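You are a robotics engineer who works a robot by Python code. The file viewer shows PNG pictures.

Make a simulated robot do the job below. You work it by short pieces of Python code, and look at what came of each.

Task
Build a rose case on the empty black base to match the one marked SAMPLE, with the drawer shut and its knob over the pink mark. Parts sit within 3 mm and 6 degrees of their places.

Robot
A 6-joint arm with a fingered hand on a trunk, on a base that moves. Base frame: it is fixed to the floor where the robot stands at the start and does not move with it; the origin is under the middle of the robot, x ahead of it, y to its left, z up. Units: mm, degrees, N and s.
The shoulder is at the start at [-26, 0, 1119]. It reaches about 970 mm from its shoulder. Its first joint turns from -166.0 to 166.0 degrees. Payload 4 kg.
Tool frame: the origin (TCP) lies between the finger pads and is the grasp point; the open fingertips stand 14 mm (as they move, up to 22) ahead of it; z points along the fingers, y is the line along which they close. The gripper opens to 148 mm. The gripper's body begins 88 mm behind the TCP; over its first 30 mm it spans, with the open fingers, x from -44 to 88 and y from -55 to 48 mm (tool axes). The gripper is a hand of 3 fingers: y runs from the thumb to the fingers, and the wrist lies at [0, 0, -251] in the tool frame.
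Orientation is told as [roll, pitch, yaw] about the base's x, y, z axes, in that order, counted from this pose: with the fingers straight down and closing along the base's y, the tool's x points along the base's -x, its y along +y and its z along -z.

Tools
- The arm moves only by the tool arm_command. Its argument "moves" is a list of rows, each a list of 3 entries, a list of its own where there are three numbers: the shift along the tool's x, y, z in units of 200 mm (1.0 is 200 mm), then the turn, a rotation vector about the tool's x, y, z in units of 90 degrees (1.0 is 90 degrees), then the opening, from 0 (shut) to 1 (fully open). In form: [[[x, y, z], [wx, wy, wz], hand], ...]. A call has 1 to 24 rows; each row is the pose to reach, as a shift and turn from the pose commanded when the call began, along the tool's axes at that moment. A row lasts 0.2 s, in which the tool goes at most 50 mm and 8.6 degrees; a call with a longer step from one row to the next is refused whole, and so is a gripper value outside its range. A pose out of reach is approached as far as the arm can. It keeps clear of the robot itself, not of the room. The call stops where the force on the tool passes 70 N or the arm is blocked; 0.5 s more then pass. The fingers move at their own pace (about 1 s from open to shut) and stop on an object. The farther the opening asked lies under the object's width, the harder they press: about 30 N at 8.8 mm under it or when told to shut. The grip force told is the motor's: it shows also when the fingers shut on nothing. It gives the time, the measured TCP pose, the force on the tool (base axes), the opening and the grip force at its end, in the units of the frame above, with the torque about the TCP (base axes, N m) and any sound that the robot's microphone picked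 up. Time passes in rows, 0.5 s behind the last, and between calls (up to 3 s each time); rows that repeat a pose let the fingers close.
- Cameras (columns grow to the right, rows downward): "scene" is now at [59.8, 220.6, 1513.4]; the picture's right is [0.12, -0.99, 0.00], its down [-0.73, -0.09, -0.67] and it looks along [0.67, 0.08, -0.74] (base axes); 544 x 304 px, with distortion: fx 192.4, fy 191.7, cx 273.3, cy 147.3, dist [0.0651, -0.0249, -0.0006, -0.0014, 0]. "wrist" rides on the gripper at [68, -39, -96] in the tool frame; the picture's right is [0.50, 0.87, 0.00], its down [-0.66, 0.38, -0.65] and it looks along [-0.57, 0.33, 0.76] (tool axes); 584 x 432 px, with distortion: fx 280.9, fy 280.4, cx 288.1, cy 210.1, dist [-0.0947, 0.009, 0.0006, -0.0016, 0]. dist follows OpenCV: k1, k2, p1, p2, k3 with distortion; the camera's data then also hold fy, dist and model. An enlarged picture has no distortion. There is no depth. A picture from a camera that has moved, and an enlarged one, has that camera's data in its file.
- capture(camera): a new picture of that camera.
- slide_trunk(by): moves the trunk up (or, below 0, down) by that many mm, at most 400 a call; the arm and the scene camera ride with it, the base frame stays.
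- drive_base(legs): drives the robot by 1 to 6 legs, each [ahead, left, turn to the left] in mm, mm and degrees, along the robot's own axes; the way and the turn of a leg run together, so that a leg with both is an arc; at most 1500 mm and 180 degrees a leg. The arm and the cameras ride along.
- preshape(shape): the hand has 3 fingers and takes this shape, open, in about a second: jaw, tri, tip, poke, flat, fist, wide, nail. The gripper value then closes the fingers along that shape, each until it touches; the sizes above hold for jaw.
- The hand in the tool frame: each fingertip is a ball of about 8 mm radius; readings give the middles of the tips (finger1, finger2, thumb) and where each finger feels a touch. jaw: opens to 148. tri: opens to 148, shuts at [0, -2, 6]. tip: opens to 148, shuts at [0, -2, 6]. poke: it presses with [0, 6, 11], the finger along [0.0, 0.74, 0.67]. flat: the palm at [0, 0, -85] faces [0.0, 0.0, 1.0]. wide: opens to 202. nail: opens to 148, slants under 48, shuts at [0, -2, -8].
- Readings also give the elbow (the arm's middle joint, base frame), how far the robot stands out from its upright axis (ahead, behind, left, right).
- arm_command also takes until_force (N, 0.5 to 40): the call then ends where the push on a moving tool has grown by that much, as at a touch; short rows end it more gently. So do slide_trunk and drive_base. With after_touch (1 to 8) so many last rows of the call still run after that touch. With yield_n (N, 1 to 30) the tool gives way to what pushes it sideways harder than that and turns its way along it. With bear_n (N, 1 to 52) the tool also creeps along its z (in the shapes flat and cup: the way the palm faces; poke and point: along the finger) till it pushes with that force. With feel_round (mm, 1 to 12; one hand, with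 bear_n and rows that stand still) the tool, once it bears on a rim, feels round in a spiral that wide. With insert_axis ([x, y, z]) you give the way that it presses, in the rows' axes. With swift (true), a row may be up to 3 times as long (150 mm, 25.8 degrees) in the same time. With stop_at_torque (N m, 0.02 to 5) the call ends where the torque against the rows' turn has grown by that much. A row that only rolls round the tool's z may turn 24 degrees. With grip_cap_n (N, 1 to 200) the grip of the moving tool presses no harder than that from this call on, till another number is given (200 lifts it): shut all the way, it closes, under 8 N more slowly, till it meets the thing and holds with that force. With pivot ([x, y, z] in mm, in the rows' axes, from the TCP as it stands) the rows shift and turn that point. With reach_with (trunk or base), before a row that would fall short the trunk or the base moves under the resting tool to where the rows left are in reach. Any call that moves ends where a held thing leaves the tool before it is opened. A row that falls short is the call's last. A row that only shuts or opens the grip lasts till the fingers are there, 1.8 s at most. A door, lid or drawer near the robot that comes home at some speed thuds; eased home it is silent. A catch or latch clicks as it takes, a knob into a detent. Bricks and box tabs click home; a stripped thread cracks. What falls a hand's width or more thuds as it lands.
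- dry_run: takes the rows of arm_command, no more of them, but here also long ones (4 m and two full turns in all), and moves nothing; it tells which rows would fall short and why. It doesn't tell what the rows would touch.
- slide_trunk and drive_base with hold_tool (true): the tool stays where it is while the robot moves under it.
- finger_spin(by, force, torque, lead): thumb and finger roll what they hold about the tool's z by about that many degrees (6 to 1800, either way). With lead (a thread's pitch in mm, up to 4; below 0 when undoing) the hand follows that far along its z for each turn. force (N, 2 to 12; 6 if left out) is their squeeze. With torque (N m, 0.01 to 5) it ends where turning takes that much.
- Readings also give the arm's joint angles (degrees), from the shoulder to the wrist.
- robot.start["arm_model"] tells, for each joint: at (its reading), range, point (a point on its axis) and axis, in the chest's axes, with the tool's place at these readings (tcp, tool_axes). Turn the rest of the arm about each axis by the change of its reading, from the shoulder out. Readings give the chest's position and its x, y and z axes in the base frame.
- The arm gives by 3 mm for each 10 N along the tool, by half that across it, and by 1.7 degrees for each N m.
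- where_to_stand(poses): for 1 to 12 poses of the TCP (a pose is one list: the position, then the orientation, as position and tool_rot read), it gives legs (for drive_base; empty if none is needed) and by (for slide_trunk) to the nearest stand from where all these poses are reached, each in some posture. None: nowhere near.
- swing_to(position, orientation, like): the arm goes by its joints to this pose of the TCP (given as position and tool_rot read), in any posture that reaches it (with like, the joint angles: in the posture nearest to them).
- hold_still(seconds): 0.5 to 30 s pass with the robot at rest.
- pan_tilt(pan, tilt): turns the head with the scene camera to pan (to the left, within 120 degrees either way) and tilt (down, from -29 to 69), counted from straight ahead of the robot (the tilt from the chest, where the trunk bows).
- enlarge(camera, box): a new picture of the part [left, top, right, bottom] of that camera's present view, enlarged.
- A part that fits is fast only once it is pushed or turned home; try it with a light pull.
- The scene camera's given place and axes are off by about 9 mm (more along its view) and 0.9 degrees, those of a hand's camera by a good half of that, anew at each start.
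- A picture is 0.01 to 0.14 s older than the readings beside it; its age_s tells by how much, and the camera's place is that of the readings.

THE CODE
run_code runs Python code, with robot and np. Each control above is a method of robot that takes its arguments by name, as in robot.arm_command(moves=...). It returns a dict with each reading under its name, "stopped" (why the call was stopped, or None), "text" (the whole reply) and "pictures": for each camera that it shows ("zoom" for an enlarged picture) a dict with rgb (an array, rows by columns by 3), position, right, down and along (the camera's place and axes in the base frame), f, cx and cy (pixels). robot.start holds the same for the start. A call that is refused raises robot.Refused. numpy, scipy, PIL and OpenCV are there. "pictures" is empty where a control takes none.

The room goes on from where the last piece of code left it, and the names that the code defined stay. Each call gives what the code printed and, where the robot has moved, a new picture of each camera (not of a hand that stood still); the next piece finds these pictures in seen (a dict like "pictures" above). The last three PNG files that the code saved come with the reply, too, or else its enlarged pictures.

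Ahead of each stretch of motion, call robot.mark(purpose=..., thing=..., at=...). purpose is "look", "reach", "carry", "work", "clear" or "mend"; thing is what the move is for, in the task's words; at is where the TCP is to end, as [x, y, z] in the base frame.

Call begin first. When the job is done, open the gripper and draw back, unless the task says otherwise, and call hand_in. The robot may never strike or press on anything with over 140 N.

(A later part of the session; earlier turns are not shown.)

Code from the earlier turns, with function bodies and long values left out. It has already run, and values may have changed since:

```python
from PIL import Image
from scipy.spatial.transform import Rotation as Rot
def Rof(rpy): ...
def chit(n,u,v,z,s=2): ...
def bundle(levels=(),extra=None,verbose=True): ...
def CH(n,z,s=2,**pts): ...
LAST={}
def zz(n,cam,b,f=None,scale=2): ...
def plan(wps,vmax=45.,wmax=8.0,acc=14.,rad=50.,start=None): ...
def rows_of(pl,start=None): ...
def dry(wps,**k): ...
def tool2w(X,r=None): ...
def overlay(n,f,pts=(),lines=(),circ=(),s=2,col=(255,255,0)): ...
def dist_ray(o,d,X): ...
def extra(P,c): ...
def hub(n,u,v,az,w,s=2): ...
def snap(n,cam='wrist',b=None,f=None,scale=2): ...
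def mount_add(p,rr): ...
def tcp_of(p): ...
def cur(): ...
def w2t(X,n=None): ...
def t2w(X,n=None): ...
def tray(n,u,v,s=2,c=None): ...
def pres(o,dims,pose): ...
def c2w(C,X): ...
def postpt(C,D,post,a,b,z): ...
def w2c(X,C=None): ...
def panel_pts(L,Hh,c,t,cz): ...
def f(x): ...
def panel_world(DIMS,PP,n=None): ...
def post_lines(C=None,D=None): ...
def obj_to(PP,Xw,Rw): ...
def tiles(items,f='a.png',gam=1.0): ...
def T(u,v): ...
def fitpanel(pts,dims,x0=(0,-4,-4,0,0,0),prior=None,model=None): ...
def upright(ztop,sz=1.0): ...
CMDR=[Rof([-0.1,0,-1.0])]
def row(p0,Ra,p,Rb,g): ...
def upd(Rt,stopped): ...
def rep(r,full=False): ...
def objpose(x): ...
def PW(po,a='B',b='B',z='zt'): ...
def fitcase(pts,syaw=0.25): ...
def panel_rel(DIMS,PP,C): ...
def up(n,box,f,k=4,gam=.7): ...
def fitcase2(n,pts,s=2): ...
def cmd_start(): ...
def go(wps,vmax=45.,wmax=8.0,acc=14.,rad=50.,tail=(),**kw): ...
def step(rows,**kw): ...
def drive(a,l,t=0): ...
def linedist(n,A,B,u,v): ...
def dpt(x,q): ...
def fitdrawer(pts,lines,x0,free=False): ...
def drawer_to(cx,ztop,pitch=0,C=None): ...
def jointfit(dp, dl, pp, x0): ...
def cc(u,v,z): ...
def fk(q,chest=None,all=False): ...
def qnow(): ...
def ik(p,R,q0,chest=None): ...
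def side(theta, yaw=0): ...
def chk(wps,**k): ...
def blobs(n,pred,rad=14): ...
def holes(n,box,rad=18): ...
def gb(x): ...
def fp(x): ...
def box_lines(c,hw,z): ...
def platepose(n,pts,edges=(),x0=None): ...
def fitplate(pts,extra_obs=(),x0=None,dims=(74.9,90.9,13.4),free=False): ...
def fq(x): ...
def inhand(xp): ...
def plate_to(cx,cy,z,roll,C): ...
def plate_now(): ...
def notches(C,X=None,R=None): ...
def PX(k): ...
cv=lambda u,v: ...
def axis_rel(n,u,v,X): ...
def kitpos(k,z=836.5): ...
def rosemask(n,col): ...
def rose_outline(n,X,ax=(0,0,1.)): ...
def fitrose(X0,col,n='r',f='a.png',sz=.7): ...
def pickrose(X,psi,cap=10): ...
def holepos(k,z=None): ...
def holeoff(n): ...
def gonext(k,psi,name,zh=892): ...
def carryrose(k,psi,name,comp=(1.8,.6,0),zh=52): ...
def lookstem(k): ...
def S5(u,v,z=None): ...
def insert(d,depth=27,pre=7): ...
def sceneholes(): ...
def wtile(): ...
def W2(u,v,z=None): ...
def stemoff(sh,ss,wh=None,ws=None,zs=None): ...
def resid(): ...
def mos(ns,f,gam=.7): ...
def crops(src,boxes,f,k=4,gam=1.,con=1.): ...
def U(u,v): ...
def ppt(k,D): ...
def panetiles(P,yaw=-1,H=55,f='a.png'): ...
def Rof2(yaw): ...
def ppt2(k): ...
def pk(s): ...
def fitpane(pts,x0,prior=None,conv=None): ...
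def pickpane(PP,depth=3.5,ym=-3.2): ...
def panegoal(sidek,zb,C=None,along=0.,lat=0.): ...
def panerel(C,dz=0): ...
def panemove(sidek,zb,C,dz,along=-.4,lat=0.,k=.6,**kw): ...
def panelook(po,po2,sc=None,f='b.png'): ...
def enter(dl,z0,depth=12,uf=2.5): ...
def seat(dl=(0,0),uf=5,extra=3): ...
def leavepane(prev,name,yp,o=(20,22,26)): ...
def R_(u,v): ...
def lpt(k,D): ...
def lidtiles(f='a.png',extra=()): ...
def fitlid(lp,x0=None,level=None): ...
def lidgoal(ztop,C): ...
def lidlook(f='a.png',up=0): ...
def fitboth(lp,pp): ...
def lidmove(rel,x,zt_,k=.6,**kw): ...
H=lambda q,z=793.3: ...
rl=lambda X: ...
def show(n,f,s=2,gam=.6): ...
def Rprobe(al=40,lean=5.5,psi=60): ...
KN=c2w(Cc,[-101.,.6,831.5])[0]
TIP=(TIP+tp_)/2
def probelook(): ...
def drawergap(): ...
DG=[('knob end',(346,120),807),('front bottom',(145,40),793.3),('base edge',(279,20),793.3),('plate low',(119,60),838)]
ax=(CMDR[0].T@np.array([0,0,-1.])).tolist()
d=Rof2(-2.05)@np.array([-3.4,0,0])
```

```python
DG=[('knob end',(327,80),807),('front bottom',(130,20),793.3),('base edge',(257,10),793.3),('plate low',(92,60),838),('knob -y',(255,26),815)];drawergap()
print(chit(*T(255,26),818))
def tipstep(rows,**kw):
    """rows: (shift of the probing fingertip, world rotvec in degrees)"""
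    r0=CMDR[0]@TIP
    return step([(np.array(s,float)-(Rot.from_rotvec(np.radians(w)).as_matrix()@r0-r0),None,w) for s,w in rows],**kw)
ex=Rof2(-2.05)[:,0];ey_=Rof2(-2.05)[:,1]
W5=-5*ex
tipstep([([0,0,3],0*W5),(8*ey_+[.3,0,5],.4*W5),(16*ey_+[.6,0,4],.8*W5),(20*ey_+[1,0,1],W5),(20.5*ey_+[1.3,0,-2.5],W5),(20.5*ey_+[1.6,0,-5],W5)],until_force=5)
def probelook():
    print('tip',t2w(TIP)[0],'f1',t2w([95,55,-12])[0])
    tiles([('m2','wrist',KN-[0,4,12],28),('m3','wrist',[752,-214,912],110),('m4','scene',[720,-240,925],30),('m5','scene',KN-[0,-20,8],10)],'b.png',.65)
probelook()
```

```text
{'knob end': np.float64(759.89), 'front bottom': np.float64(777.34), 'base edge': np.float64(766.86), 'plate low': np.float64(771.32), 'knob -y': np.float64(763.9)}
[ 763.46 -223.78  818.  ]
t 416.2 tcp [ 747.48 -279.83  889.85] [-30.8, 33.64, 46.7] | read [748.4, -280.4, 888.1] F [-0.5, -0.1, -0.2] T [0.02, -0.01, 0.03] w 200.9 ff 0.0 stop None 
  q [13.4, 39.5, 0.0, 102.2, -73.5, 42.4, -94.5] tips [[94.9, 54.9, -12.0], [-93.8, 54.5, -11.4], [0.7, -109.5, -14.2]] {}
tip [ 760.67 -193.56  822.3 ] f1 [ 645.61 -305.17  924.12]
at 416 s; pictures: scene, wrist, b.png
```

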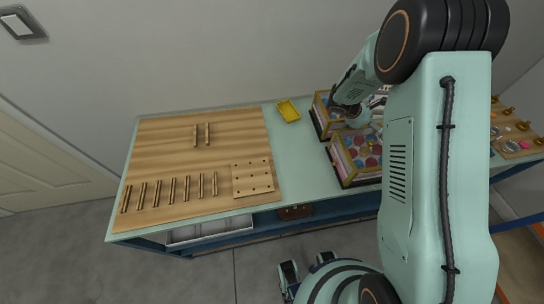

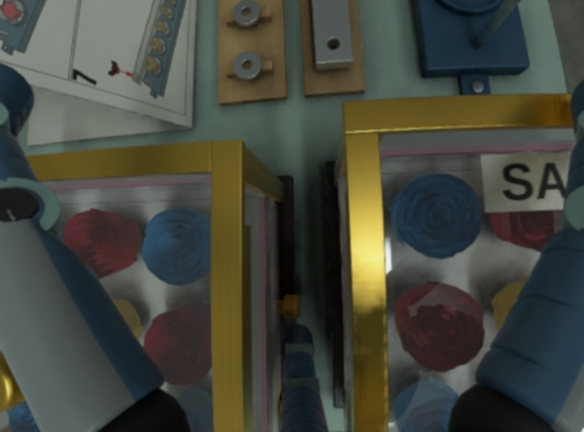

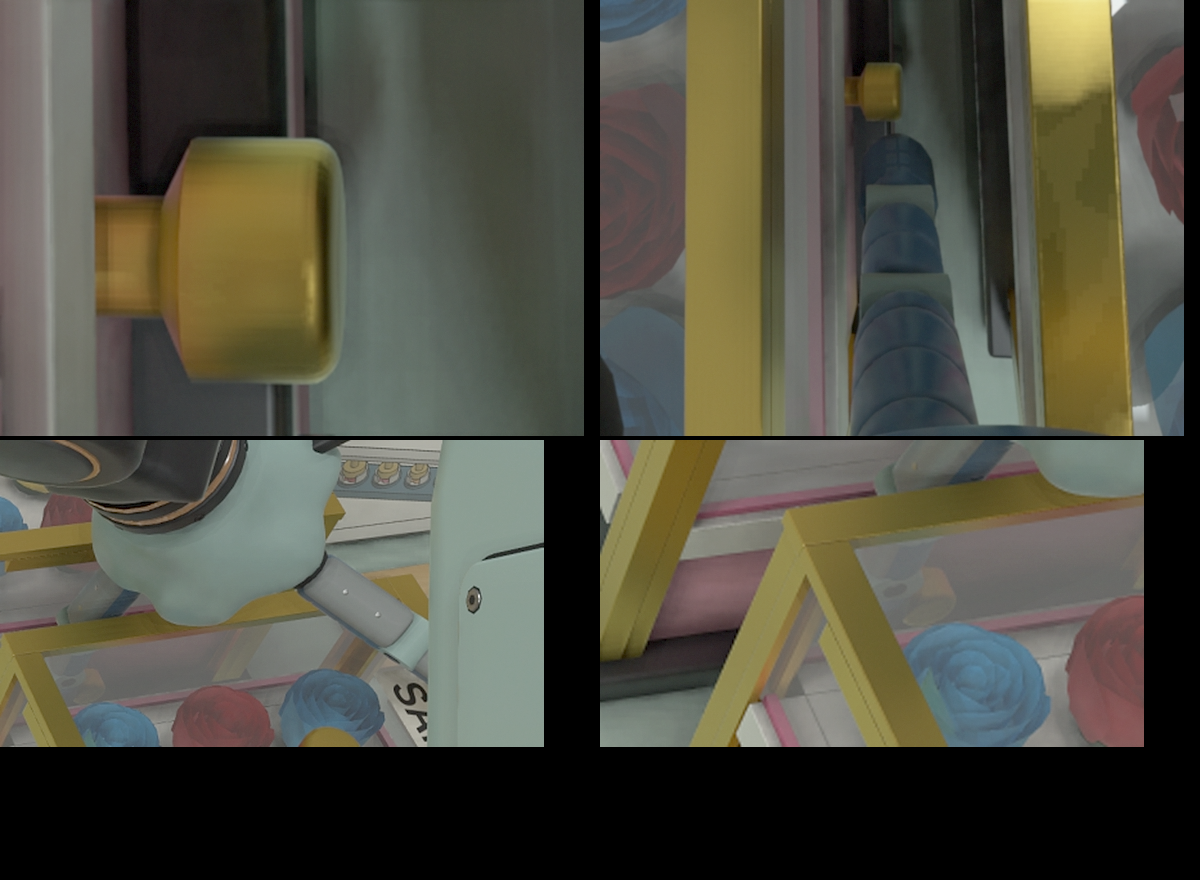

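```python
DG=[('knob end',(345,260),807),('front bottom',(128,60),793.3),('front bottom2',(133,400),793.3),('base edge',(284,60),793.3),('base edge2',(270,420),793.3),('plate low',(96,160),838),('head back',(188,140),815)];drawergap()
print('knob sides',chit(*T(255,138),816),chit(*T(255,383),813))
tp=t2w(TIP)[0]
for uv,z in (((899,133),tp[2]),((863,190),tp[2]+14),((938,190),tp[2]+14),((847,190),838),((850,260),838),((864,240),850),((857,290),868)): print(uv,chit(*T(*uv),z))
```

```text
{'knob end': np.float64(758.84), 'front bottom': np.float64(776.19), 'front bottom2': np.float64(777.16), 'base edge': np.float64(764.04), 'base edge2': np.float64(766.63), 'plate low': np.float64(770.83), 'head back': np.float64(768.53)}
knob sides [ 763.71 -221.14  816.  ] [ 765.02 -203.57  813.  ]
(899, 133) [ 759.17 -203.33  822.3 ]
(863, 190) [ 767.87 -193.79  836.3 ]
(938, 190) [ 748.41 -193.8   836.3 ]
(847, 190) [ 771.77 -194.52  838.  ]
(850, 260) [ 771.91 -176.97  838.  ]
(864, 240) [ 765.97 -188.03  850.  ]
(857, 290) [ 764.99 -186.74  868.  ]
at 416 s; pictures: none, as the robot has not moved
```

```python
step([(1.8*ex-1.5*ey_,None),(2.8*ex-3.3*ey_+[0,0,-.3],None),(2.8*ex-4.8*ey_+[0,0,-.5],None)],until_force=2)
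KN=KN+[0,2,0]
probelook()
```

```text
t 417.1 tcp [ 750.64 -285.25  889.02] [-30.67, 33.54, 46.69] | read [751.2, -284.7, 887.6] F [0.2, 1.0, -0.8] T [0.04, -0.02, 0.02] w 201.0 ff 0.1 stop None 
  q [13.9, 39.9, 0.0, 101.3, -73.1, 42.2, -95.4] tips [[94.9, 54.9, -12.0], [-93.8, 54.5, -11.4], [0.7, -109.5, -14.2]] {'touch': [None, [-92.2, 53.3, -4.1], None]}
tip [ 763.95 -198.83  821.68] f1 [ 648.74 -310.51  923.24]
at 417 s; pictures: scene, wrist, b.png
```

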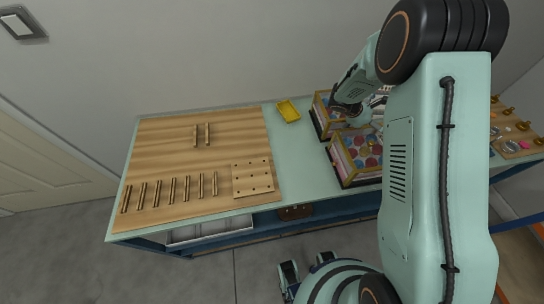

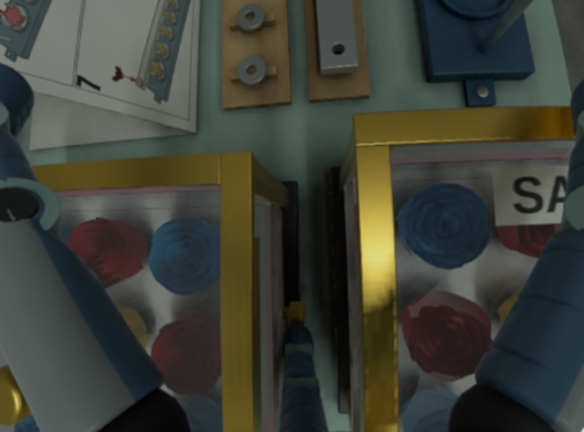

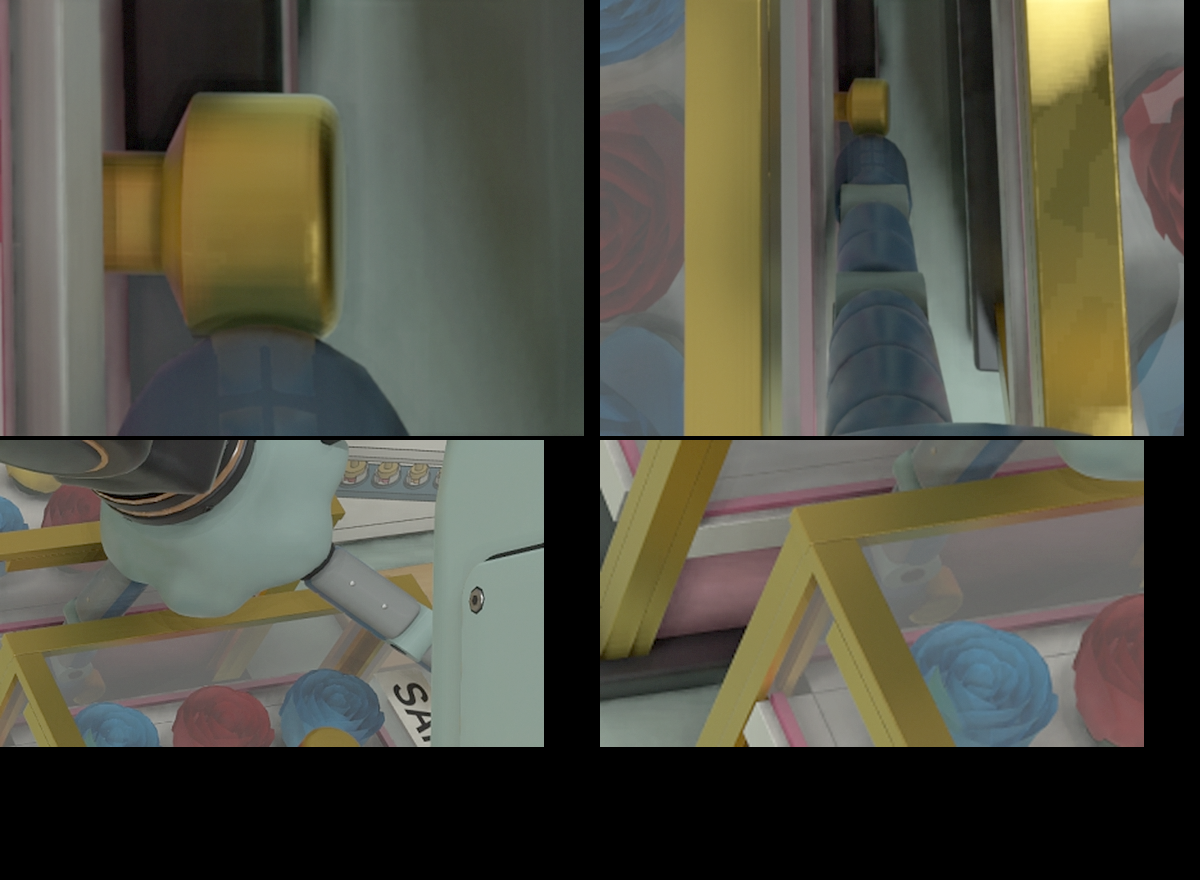

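```python
DG=[('knob end',(341,215),807),('front bottom',(124,60),793.3),('base edge',(281,60),793.3),('plate low',(103,120),838),('head back',(192,96),815)];drawergap()
ax=(CMDR[0].T@(-ey_)).tolist()
xs=[-.15,-.3,-.5,-.7,-.95,-1.25,-1.6,-2.,-2.45,-2.9,-3.35,-3.8,-3.8]
step([(x_*ex,None) for x_ in xs],bear_n=2.2,insert_axis=ax)
probelook()
```

```text
{'knob end': np.float64(758.7), 'front bottom': np.float64(775.92), 'base edge': np.float64(763.75), 'plate low': np.float64(770.43), 'head back': np.float64(767.9)}
t 420.1 tcp [ 748.68 -290.81  889.11] [-30.61, 33.2, 46.81] | read [747.2, -288.3, 887.3] F [0.8, 2.1, 1.5] T [0.26, -0.05, -0.05] w 201.6 ff 0.0 stop None 
  q [14.6, 39.6, 0.0, 101.9, -73.6, 41.4, -95.3] tips [[94.9, 54.9, -12.0], [-95.6, 55.2, -12.8], [0.7, -109.5, -14.2]] {'touch': [None, [-94.3, 54.1, -5.6], None]}
tip [ 762.09 -204.03  822.26] f1 [ 646.69 -316.4   922.86]
at 420 s; pictures: scene, wrist, b.png
```

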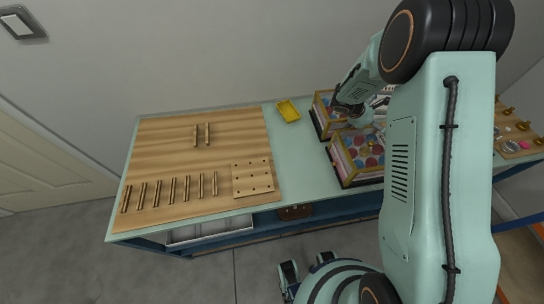

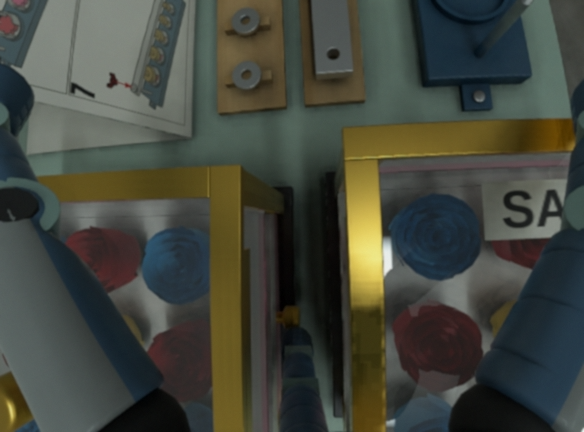

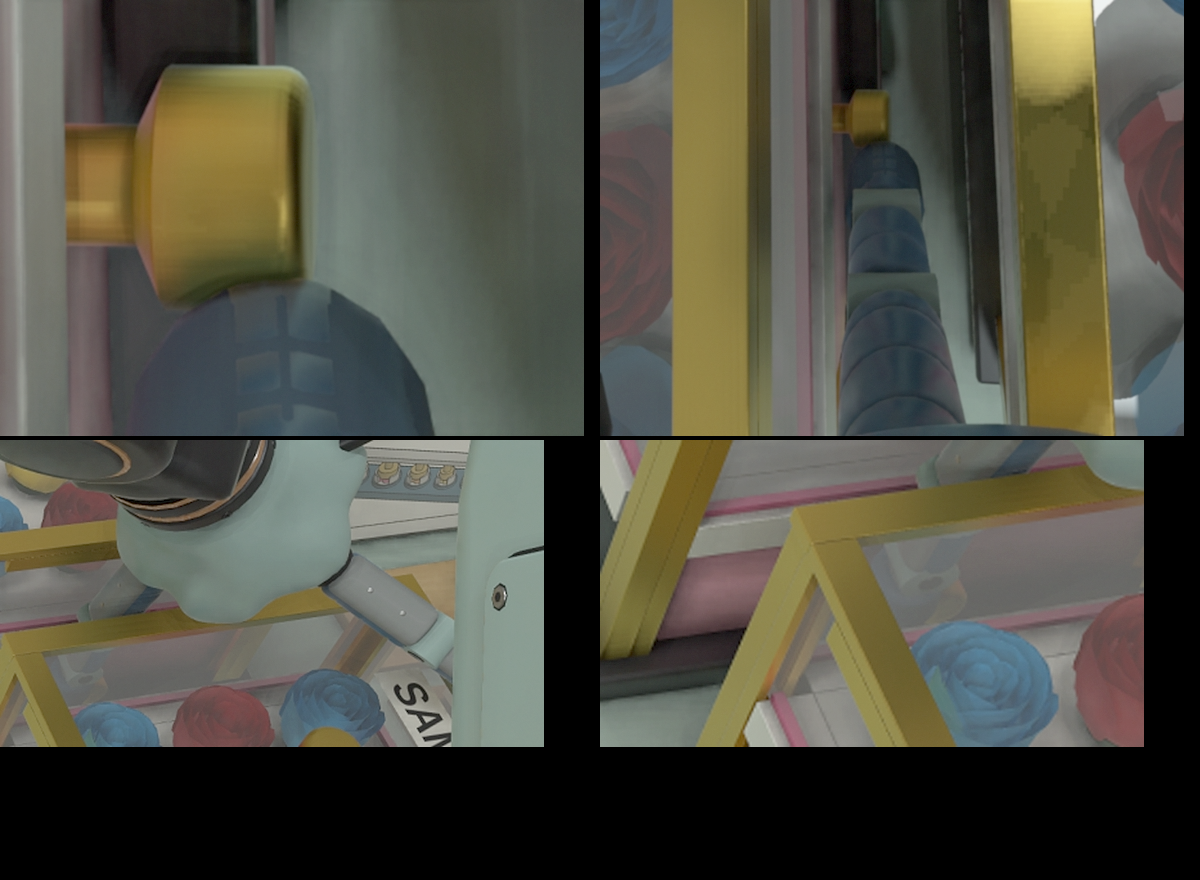

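```python
DG=[('knob end',(313,190),807),('front bottom',(102,30),793.3),('base edge',(258,30),793.3),('plate low',(65,100),838),('head back',(165,67),815)];drawergap()
print('knob -y side',chit(*T(235,65),816))
tiles([('n1','wrist',[770,-300,795],26),('n2','wrist',[768,-235,795],26)],'b.png',.45)
crops('b.png',[(0,0,584,436)],'c.png',2)
show('m1','a.png',2,.6)
Image.open('a.png').crop((500,370,660,640)).resize((640,1080),Image.LANCZOS).save('a.png')
```

```text
{'knob end': np.float64(760.78), 'front bottom': np.float64(778.09), 'base edge': np.float64(765.81), 'plate low': np.float64(772.74), 'head back': np.float64(769.9)}
knob -y side [ 764.8 -223.9  816. ]
at 420 s; pictures: b.png, a.png
```

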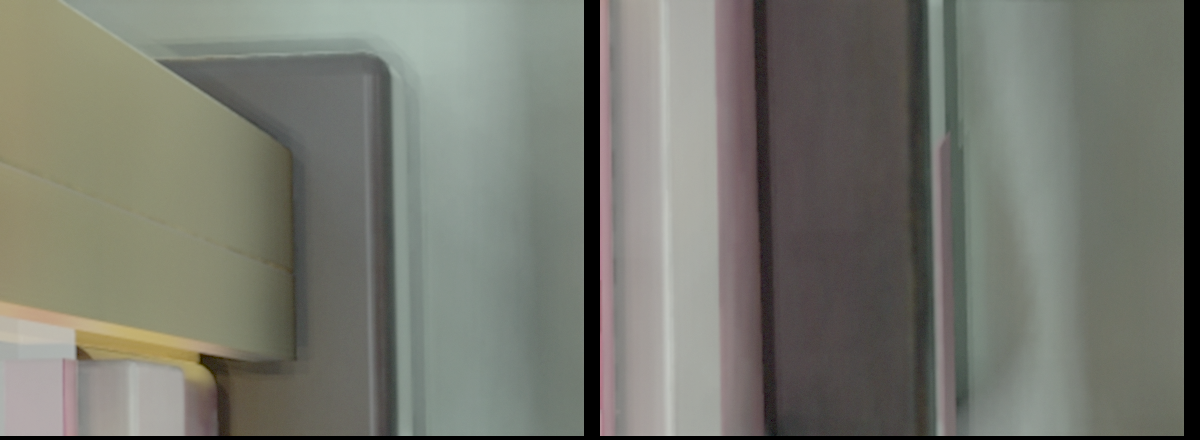

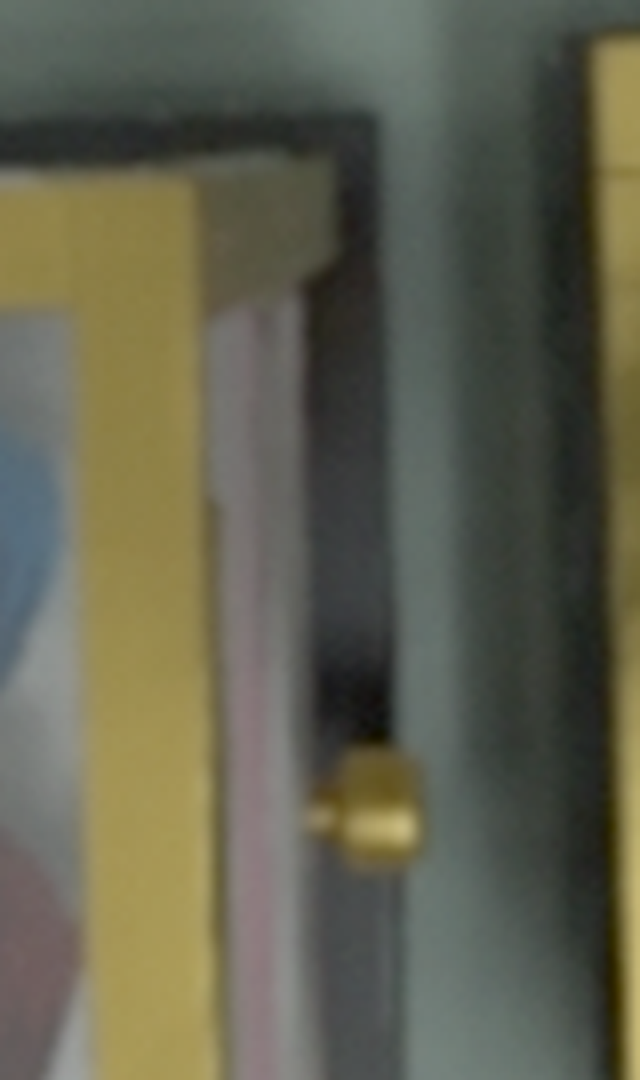

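```python
for nm,uv in (('post 00',(292,152)),('post 0W',(297,360)),('wall end inner',(200,354)),('front corner',(210,368)),('front',(217,430)),('base edge',(385,250)),('front',(757,60)),('front',(765,400)),('mark end',(945,135))): print(nm,chit(*T(*uv),793.3 if nm!='mark end' else 791))
r=robot.hold_still(seconds=1.5);print(r['text'][:420])
```

```text
post 00 [ 769.98 -304.87  793.3 ]
post 0W [ 770.43 -290.17  793.3 ]
wall end inner [ 777.33 -291.01  793.3 ]
front corner [ 776.66 -289.98  793.3 ]
front [ 776.4  -285.57  793.3 ]
base edge [ 763.77 -297.53  793.3 ]
front [ 777.23 -245.83  793.3 ]
front [ 777.94 -222.08  793.3 ]
mark end [ 764.41 -239.74  791.  ]
t: 421.6
position: [747.2, -287.8, 887.3]
tool_rot: [-32.3, 31.9, 44.4]
wrist_force: [0.9, 2.6, 0.6]
mean force: [0.48, 1.91, 1.11]
torque: [0.24, -0.03, 0.01]
grip_width: 201.2
finger_force: 0.0
shape: wide
fingertips: [[94.9, 54.9, -12.0], [-95.6, 55.2, -12.8], [0.7, -109.5, -14.2]]
touch: [-, [-93.5, 53.6, -6.2], -]
joint angles: [14.6, 39.5, 0.0, 102.0, -73.6, 41.4, -95.3]
elbow: [530.1, -55.4, 1344.9]
trunk trav
at 422 s; pictures: scene, wrist
```

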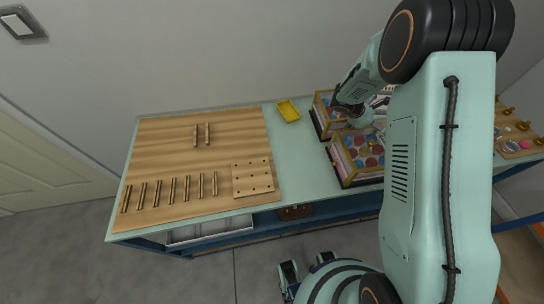

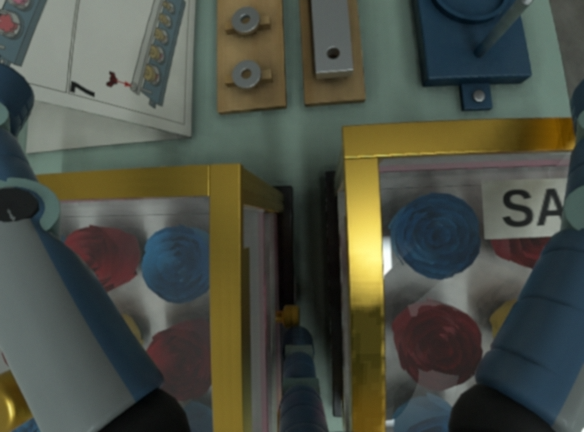

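```python
W3=3*ex
tipstep([(3.5*ey_+[0,0,2],0*W3),(3*ey_+[0,0,8],.1*W3),(-3*ey_+[0,0,12.5],.3*W3),(-12*ey_+[0,0,14],.5*W3),(-22*ey_+[0,0,12],.7*W3),(-29*ey_+[0,0,6],.9*W3),(-31*ey_+[.3,0,0],W3),(-31*ey_+[1,0,-4.5],W3)],until_force=4)
KN=KN+[0,-14,0]
probelook()
```

```text
t 424.5 tcp [ 746.84 -322.55  880.1 ] [-28.35, 31.42, 48.03] | read [747.1, -322.9, 880.3] F [0.1, 0.5, -0.7] T [0.01, 0.03, 0.07] w 201.1 ff 0.2 stop None 
  q [19.1, 41.1, 0.0, 99.0, -71.3, 37.3, -101.1] tips [[94.9, 54.9, -12.0], [-94.3, 54.7, -10.8], [0.7, -109.5, -14.2]] {}
tip [ 759.99 -232.83  817.19] f1 [ 644.98 -349.68  913.01]
at 425 s; pictures: scene, wrist, b.png
```

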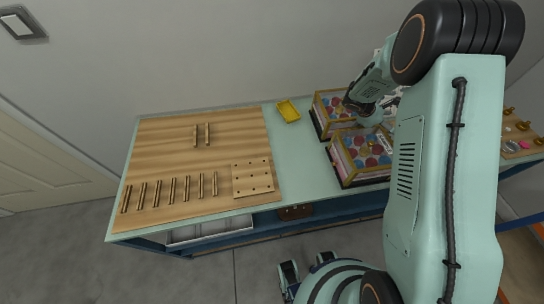

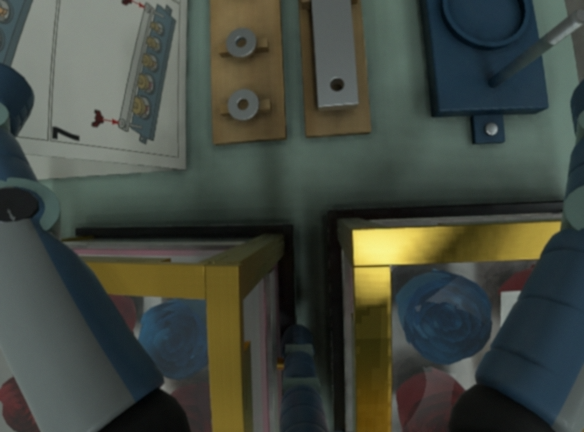

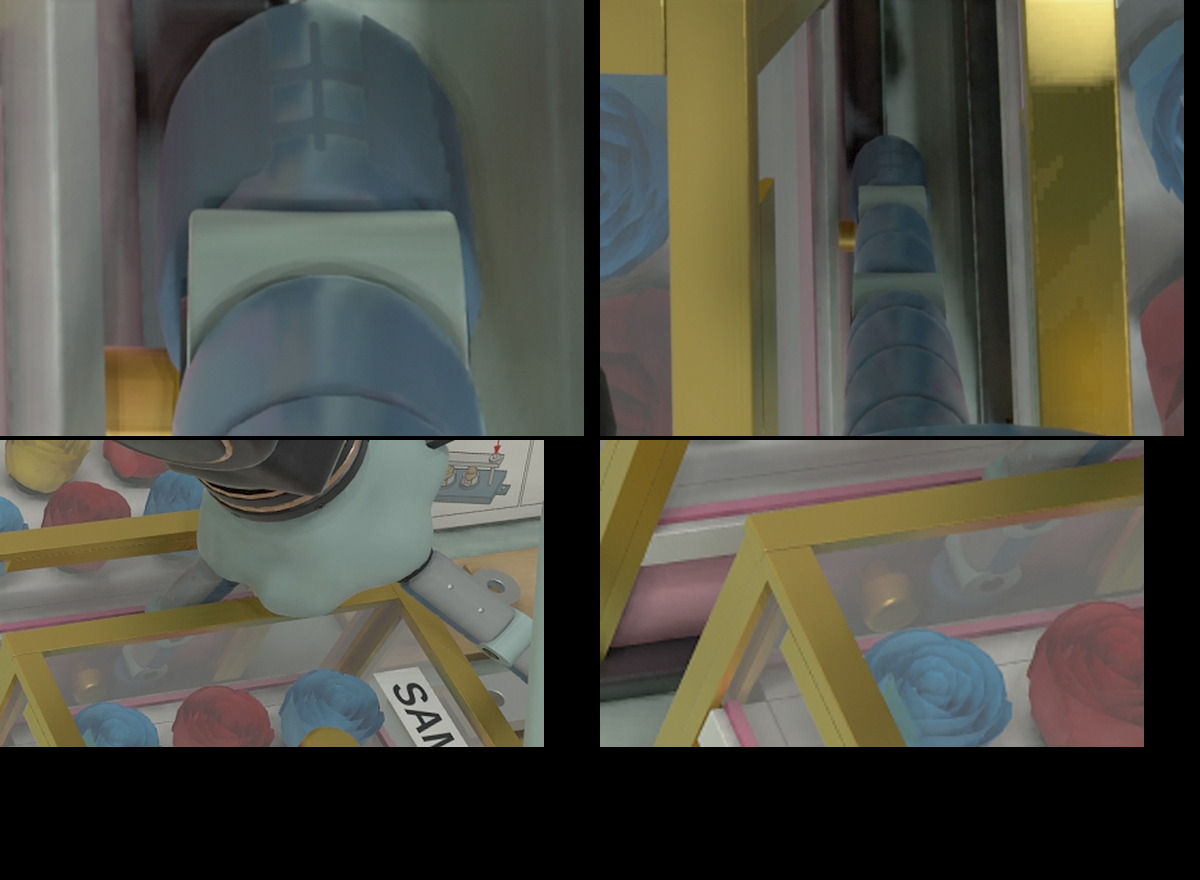

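```python
DG=[('front bottom',(136,60),793.3),('plate low',(100,100),838),('plate low2',(105,340),838),('finger edge',(161,200),832),('finger edge r',(481,290),832),('hub edge',(188,260),838),('link edge',(174,425),850)];drawergap()
print('neck -y side',chit(*T(140,347),816.5),'tip',t2w(TIP)[0])
step([(2.2*ex+.5*ey_,None),(3.6*ex+1.5*ey_,None),(3.6*ex+2.6*ey_,None)],until_force=2)
probelook()
```

```text
{'front bottom': np.float64(775.78), 'plate low': np.float64(770.11), 'plate low2': np.float64(770.7), 'finger edge': np.float64(767.74), 'finger edge r': np.float64(747.83), 'hub edge': np.float64(765.25), 'link edge': np.float64(764.64)}
neck -y side [ 772.53 -218.14  816.5 ] tip [ 759.99 -232.83  817.19]
t 425.6 tcp [ 749.53 -322.04  880.01] [-28.39, 31.39, 47.99] | read [750.8, -322.2, 880.1] F [-0.2, -0.6, 0.3] T [-0.02, -0.01, 0.02] w 201.1 ff 0.1 stop None 
  q [18.8, 41.3, 0.0, 98.5, -70.8, 37.7, -101.4] tips [[94.9, 54.9, -12.0], [-94.3, 54.7, -10.8], [0.7, -109.5, -14.2]] {}
tip [ 762.76 -232.32  817.12] f1 [ 647.64 -349.14  912.85]
at 426 s; pictures: scene, wrist, b.png
```

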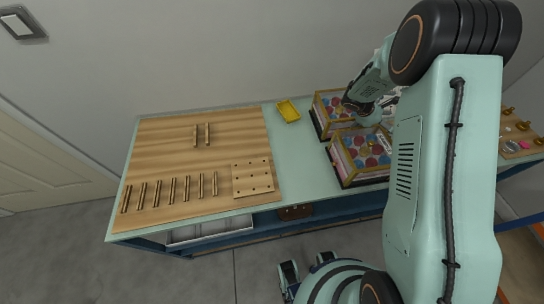

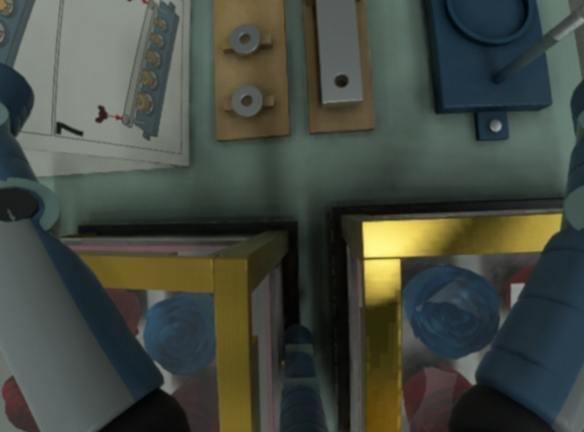

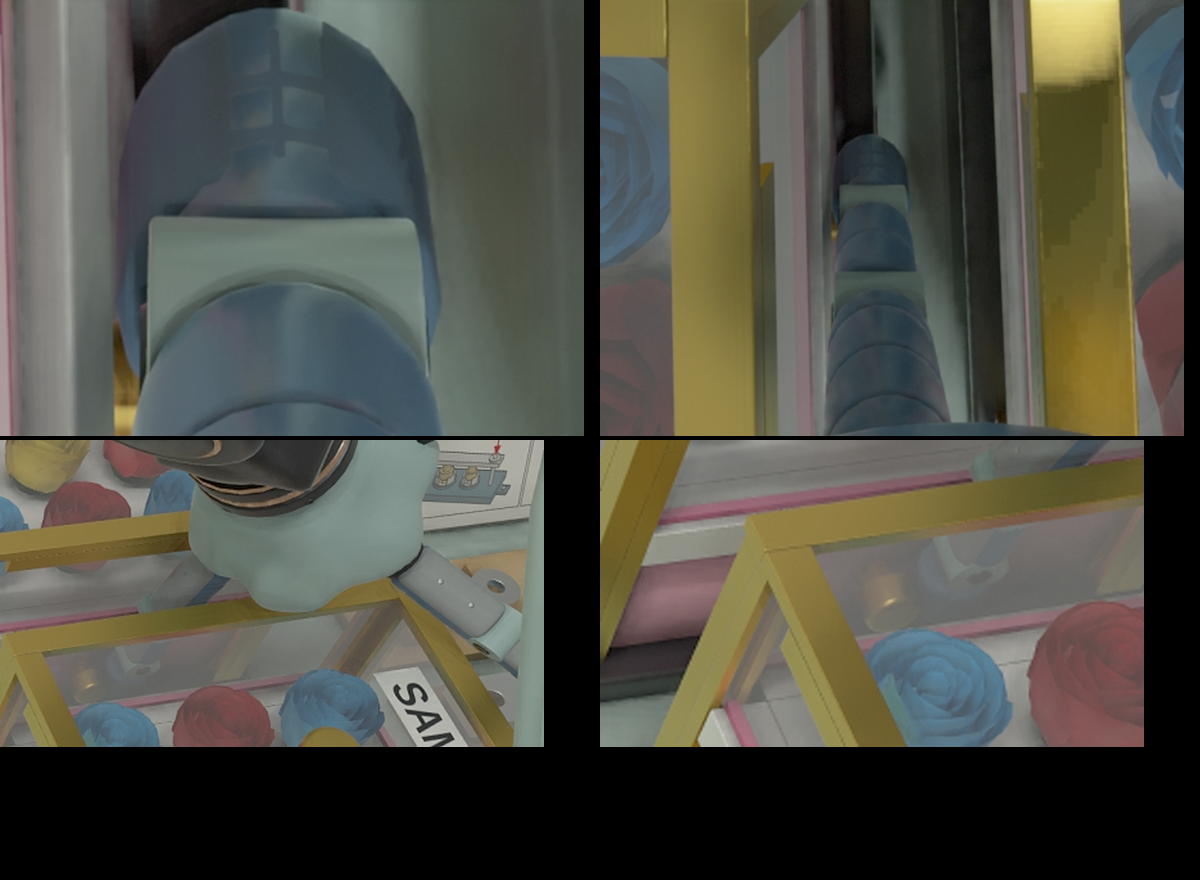

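```python
rows=[(1.5*ey_,None)]+[((1.5+5*f_)*ey_-3.5*f_*ex,None) for f_ in (.17,.33,.5,.67,.83,1.)]
step(rows,until_force=4)
def dlook():
    print('tip',t2w(TIP)[0])
    tiles([('n1','wrist',[770,-296,795],24),('n2','wrist',[768,-222,808],30),('m5','scene',[770,-190,810],14)],'b.png',.45)
dlook()
```

```text
t 427.5 tcp [ 745.67 -314.63  880.62] [-28.47, 31.44, 47.96] | read [746.9, -316.5, 878.8] F [-0.7, -0.7, -0.5] T [-0.05, 0.0, 0.05] w 202.2 ff 0.0 stop None 
  q [18.2, 40.8, 0.0, 99.6, -71.5, 37.8, -100.2] tips [[94.9, 54.9, -12.0], [-95.7, 54.4, -10.7], [0.7, -109.5, -14.2]] {'touch': [None, [-100.9, 57.9, -16.1], None]}
tip [ 758.9 -225.   817.6]
at 427 s; pictures: scene, wrist, b.png
```

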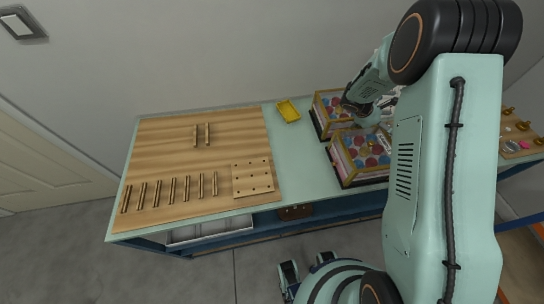

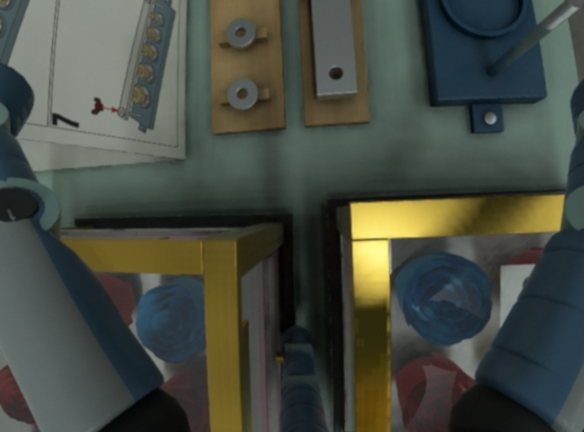

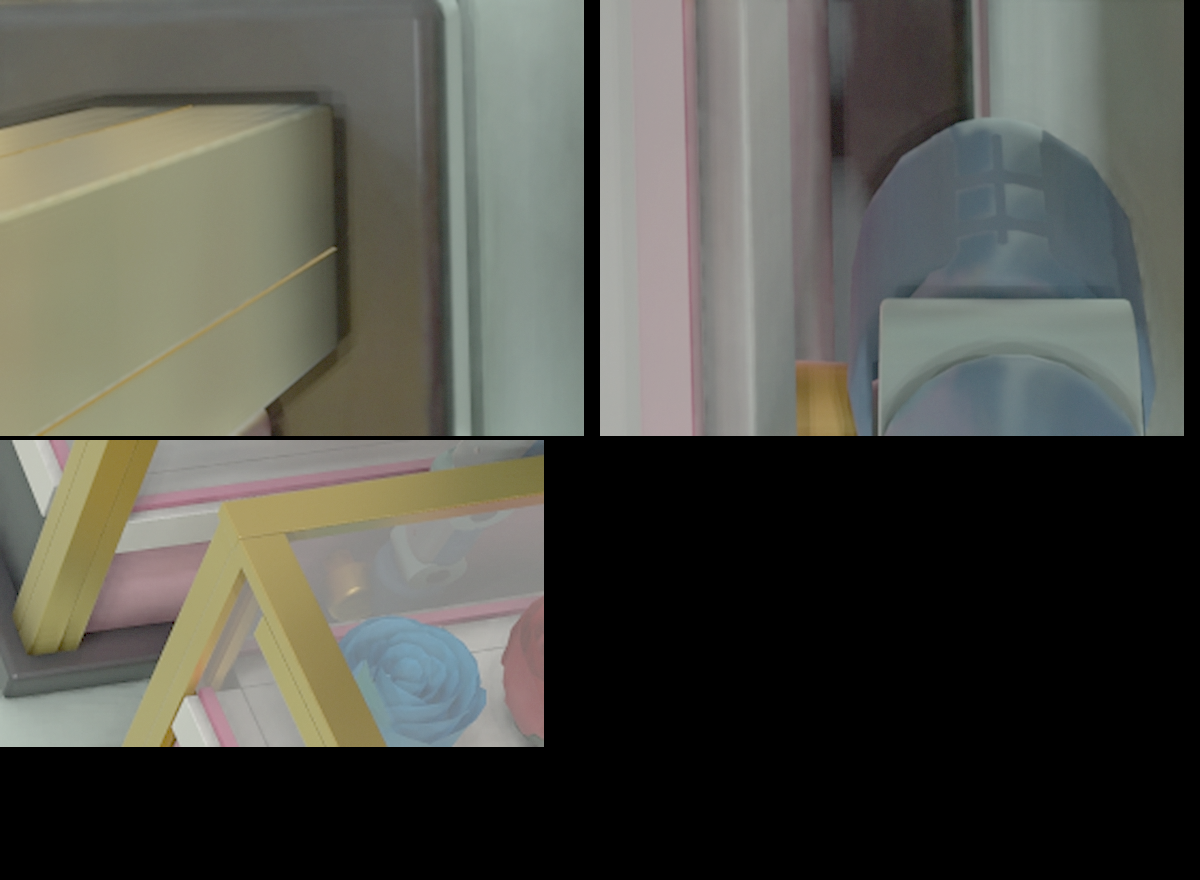

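```python
def rel_front(post,pts):
    P0=chit(*T(*post),793.3)
    for nm,uv,z in pts:
        X=chit(*T(*uv),z)-P0;print(nm,'behind post face',round(float(X@ex),2),'left of middle',round(float(X@ey_-76.05),2))
rel_front((338,347),[('post 00',(331,107),793.3),('front',(270,425),793.3),('front',(829,20),793.3),('front',(831,130),793.3),('front',(835,330),793.3),('base edge',(965,40),793.3),('base edge',(436,200),793.3),('neck -y side',(820,361),816.5),('plate low',(793,200),838)])
crops('b.png',[(20,570,140,690)],'c.png',6)
```

```text
post 00 behind post face 0.07 left of middle -91.05
front behind post face 4.42 left of middle -71.21
front behind post face 4.72 left of middle -19.63
front behind post face 4.78 left of middle -10.54
front behind post face 4.86 left of middle 5.98
base edge behind post face -6.54 left of middle -18.24
base edge behind post face -6.39 left of middle -85.14
neck -y side behind post face 2.15 left of middle -3.43
plate low behind post face -0.06 left of middle -25.0
at 427 s; pictures: c.png
```

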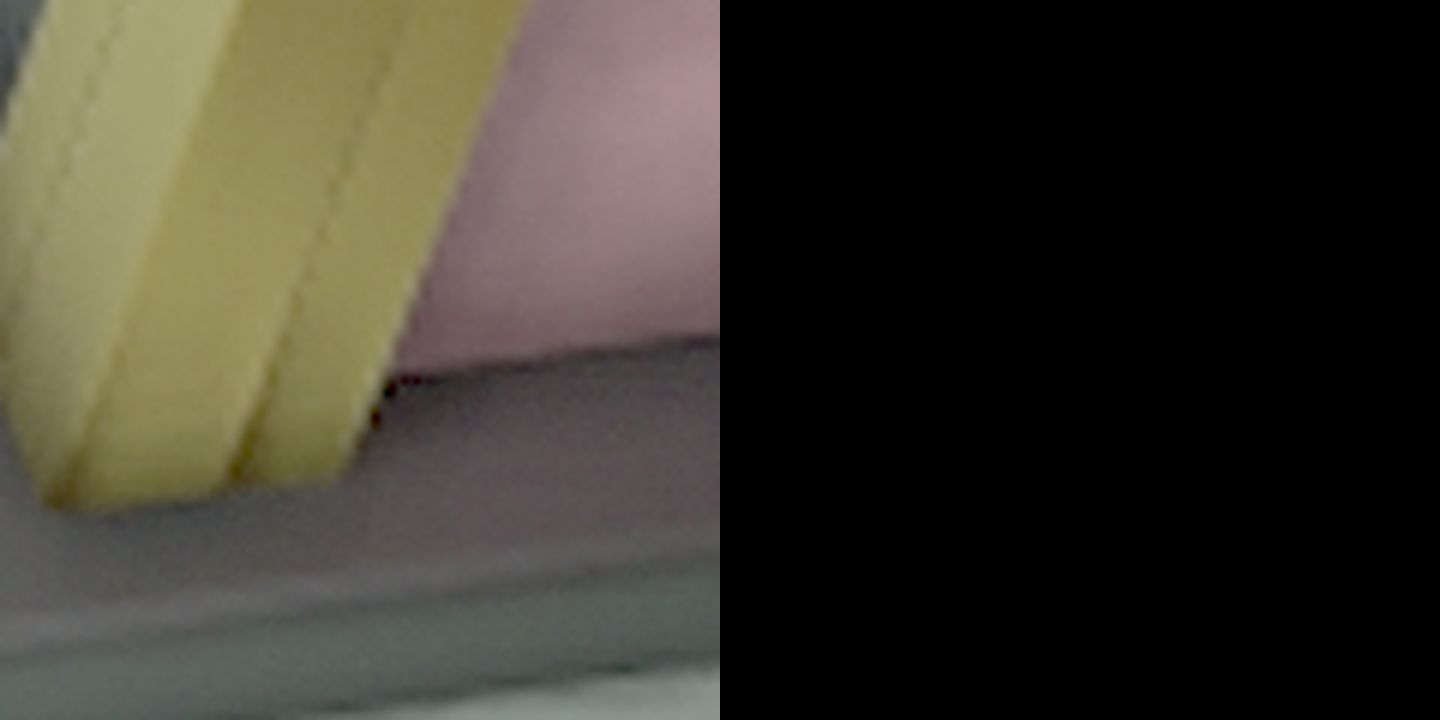

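```python
step([(-1.2*ey_+1.5*ex,None),(-1.2*ey_+3.3*ex,None),(3.3*ex,None)],until_force=3)
ax=(CMDR[0].T@ey_).tolist()
xs=[-.3,-.6,-.9,-1.2,-1.5,-1.8,-2.1,-2.4,-2.7,-3.,-3.3,-3.6,-3.9,-3.9]
step([(x_*ex,None) for x_ in xs],bear_n=3.2,insert_axis=ax)
dlook()
```

```text
t 428.6 tcp [ 749.96 -316.48  879.6 ] [-28.41, 31.53, 47.99] | read [748.8, -317.0, 878.8] F [-0.6, -1.5, 2.3] T [-0.02, 0.05, 0.06] w 202.2 ff 0.0 stop None 
  q [18.1, 41.2, 0.0, 98.8, -70.8, 38.0, -100.9] tips [[94.9, 54.9, -12.0], [-94.3, 55.2, -11.4], [0.7, -109.5, -14.2]] {'touch': [None, [-100.5, 57.1, -17.5], None]}
t 431.9 tcp [ 747.25 -314.17  880.86] [-28.76, 31.65, 47.59] | read [746.4, -315.8, 880.1] F [0.5, -5.0, 0.9] T [-0.3, 0.01, -0.08] w 202.2 ff 0.1 stop None 
  q [18.0, 40.9, 0.0, 99.6, -71.8, 38.3, -99.4] tips [[94.9, 54.9, -12.0], [-96.3, 54.9, -12.1], [0.7, -109.5, -14.2]] {'touch': [None, [-100.9, 57.8, -15.7], None]}
tip [ 760.87 -224.95  817.36]
at 432 s; pictures: scene, wrist, b.png
```

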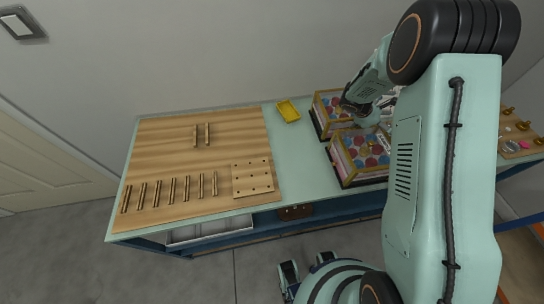

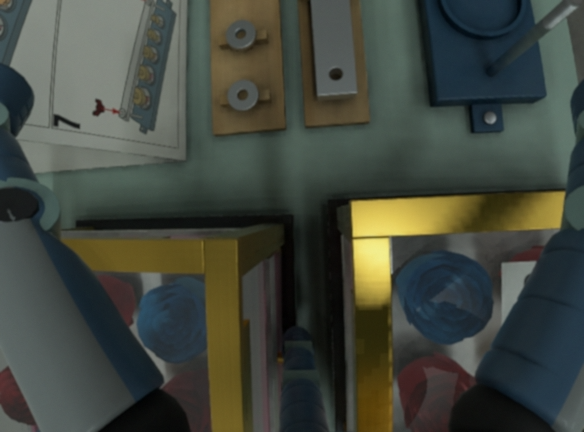

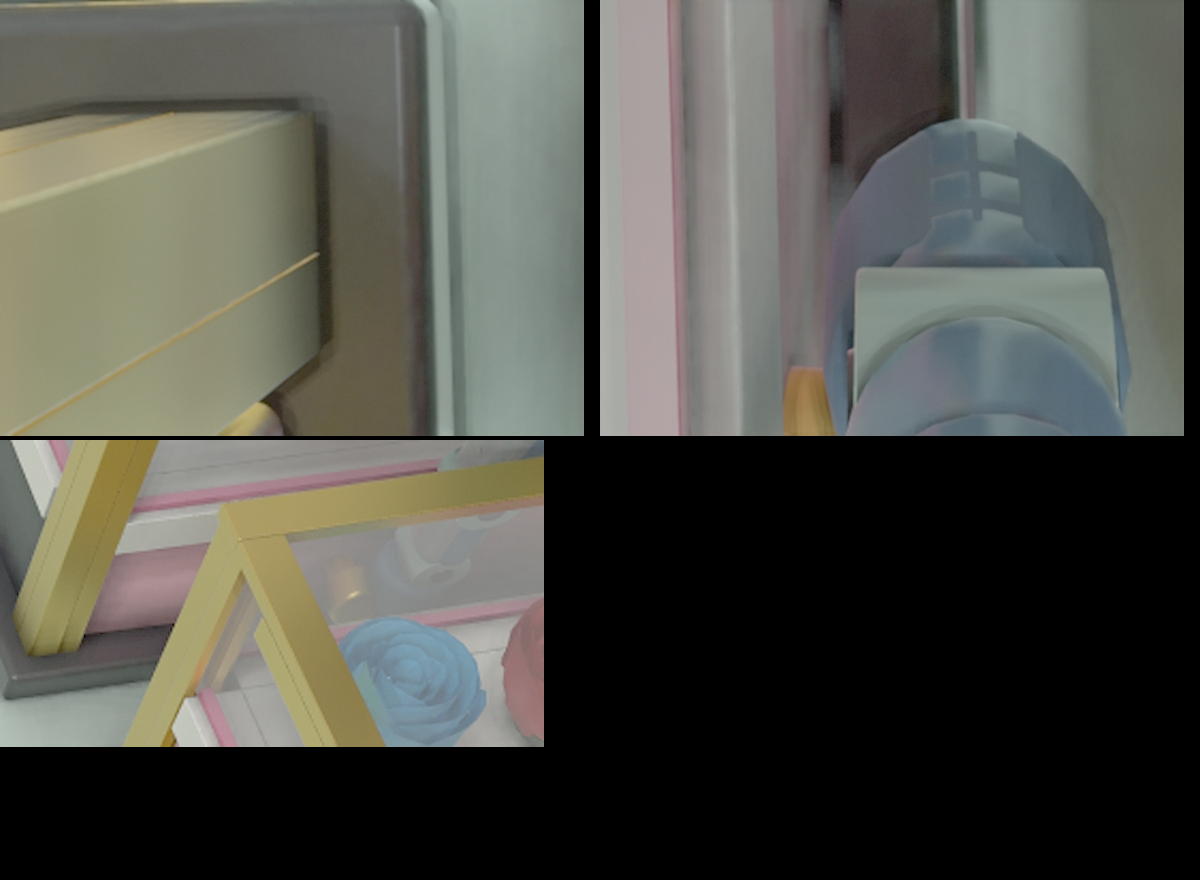

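```python
import inspect
print(cur()); print(t2w(TIP))
try:
    print(rel_front((320,353),[('front',(283,430),793.3),('front',(828,60),793.3),('neck -y side',(805,367),816.5)]))
except Exception as e: print('ERR',e)
```

```text
(array([ 747.25, -314.17,  880.86]), array([[-0.61, -0.79,  0.05],
       [-0.61,  0.43, -0.67],
       [ 0.51, -0.44, -0.74]]))
[[ 760.87 -224.95  817.36]]
front behind post face 2.48 left of middle -71.26
front behind post face 3.57 left of middle -16.75
neck -y side behind post face 2.21 left of middle -3.3
None
at 432 s; pictures: none, as the robot has not moved
```

```python
dlook()
r=robot.capture(camera='wrist');Image.fromarray(r['pictures']['wrist']['rgb']).save('w.png');print(r['text'][:900])
```

```text
tip [ 760.87 -224.95  817.36]
taken
at 432 s; pictures: b.png, w.png
```

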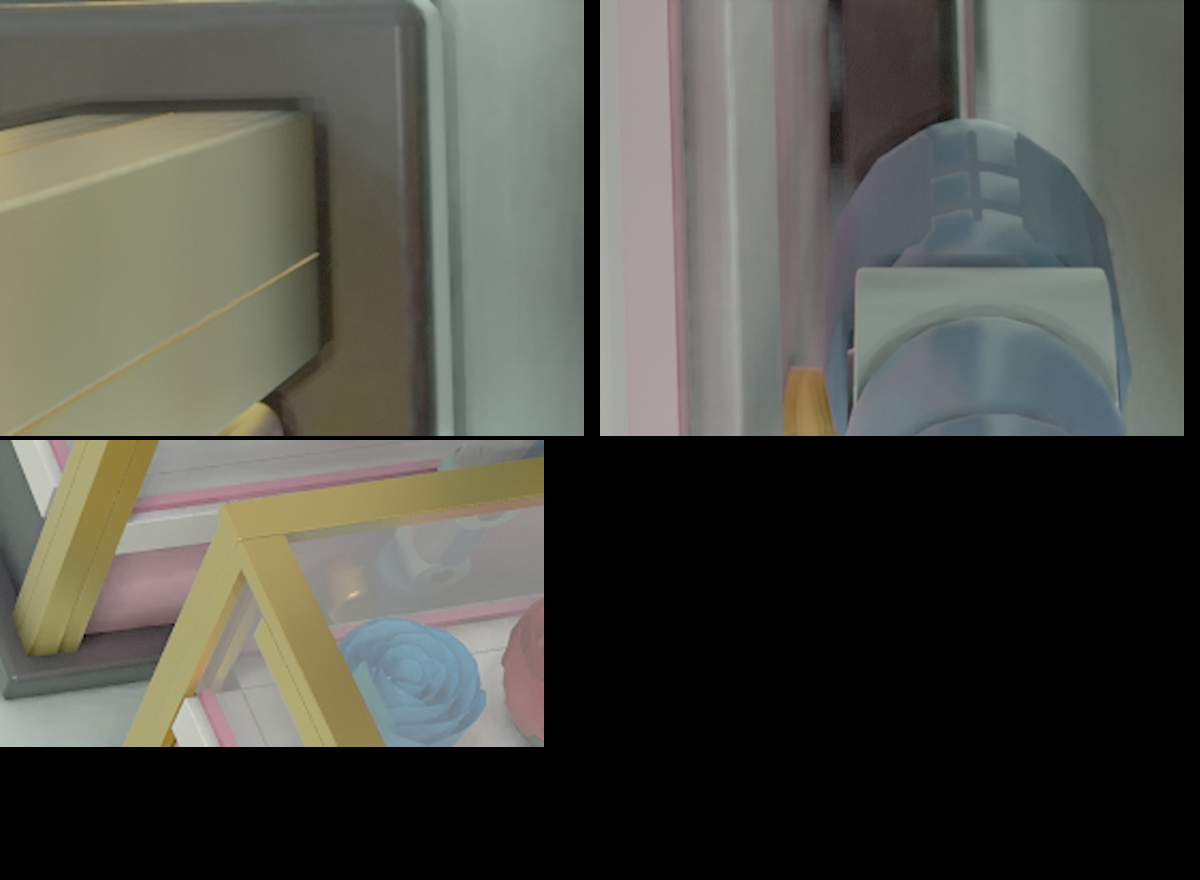

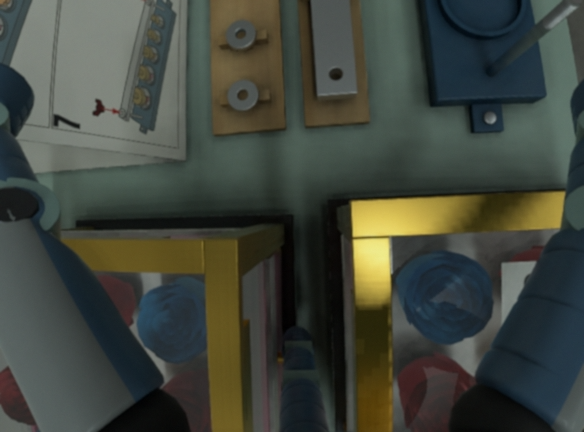

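```python
import cv2
P0=chit(*T(320,353),793.3);print(P0,ex,ey_,KN)
```

```text
[ 769.02 -287.31  793.3 ] [ 1.   -0.04 -0.  ] [0.04 1.   0.  ] [ 761.09 -224.79  831.5 ]
at 432 s; pictures: none, as the robot has not moved
```

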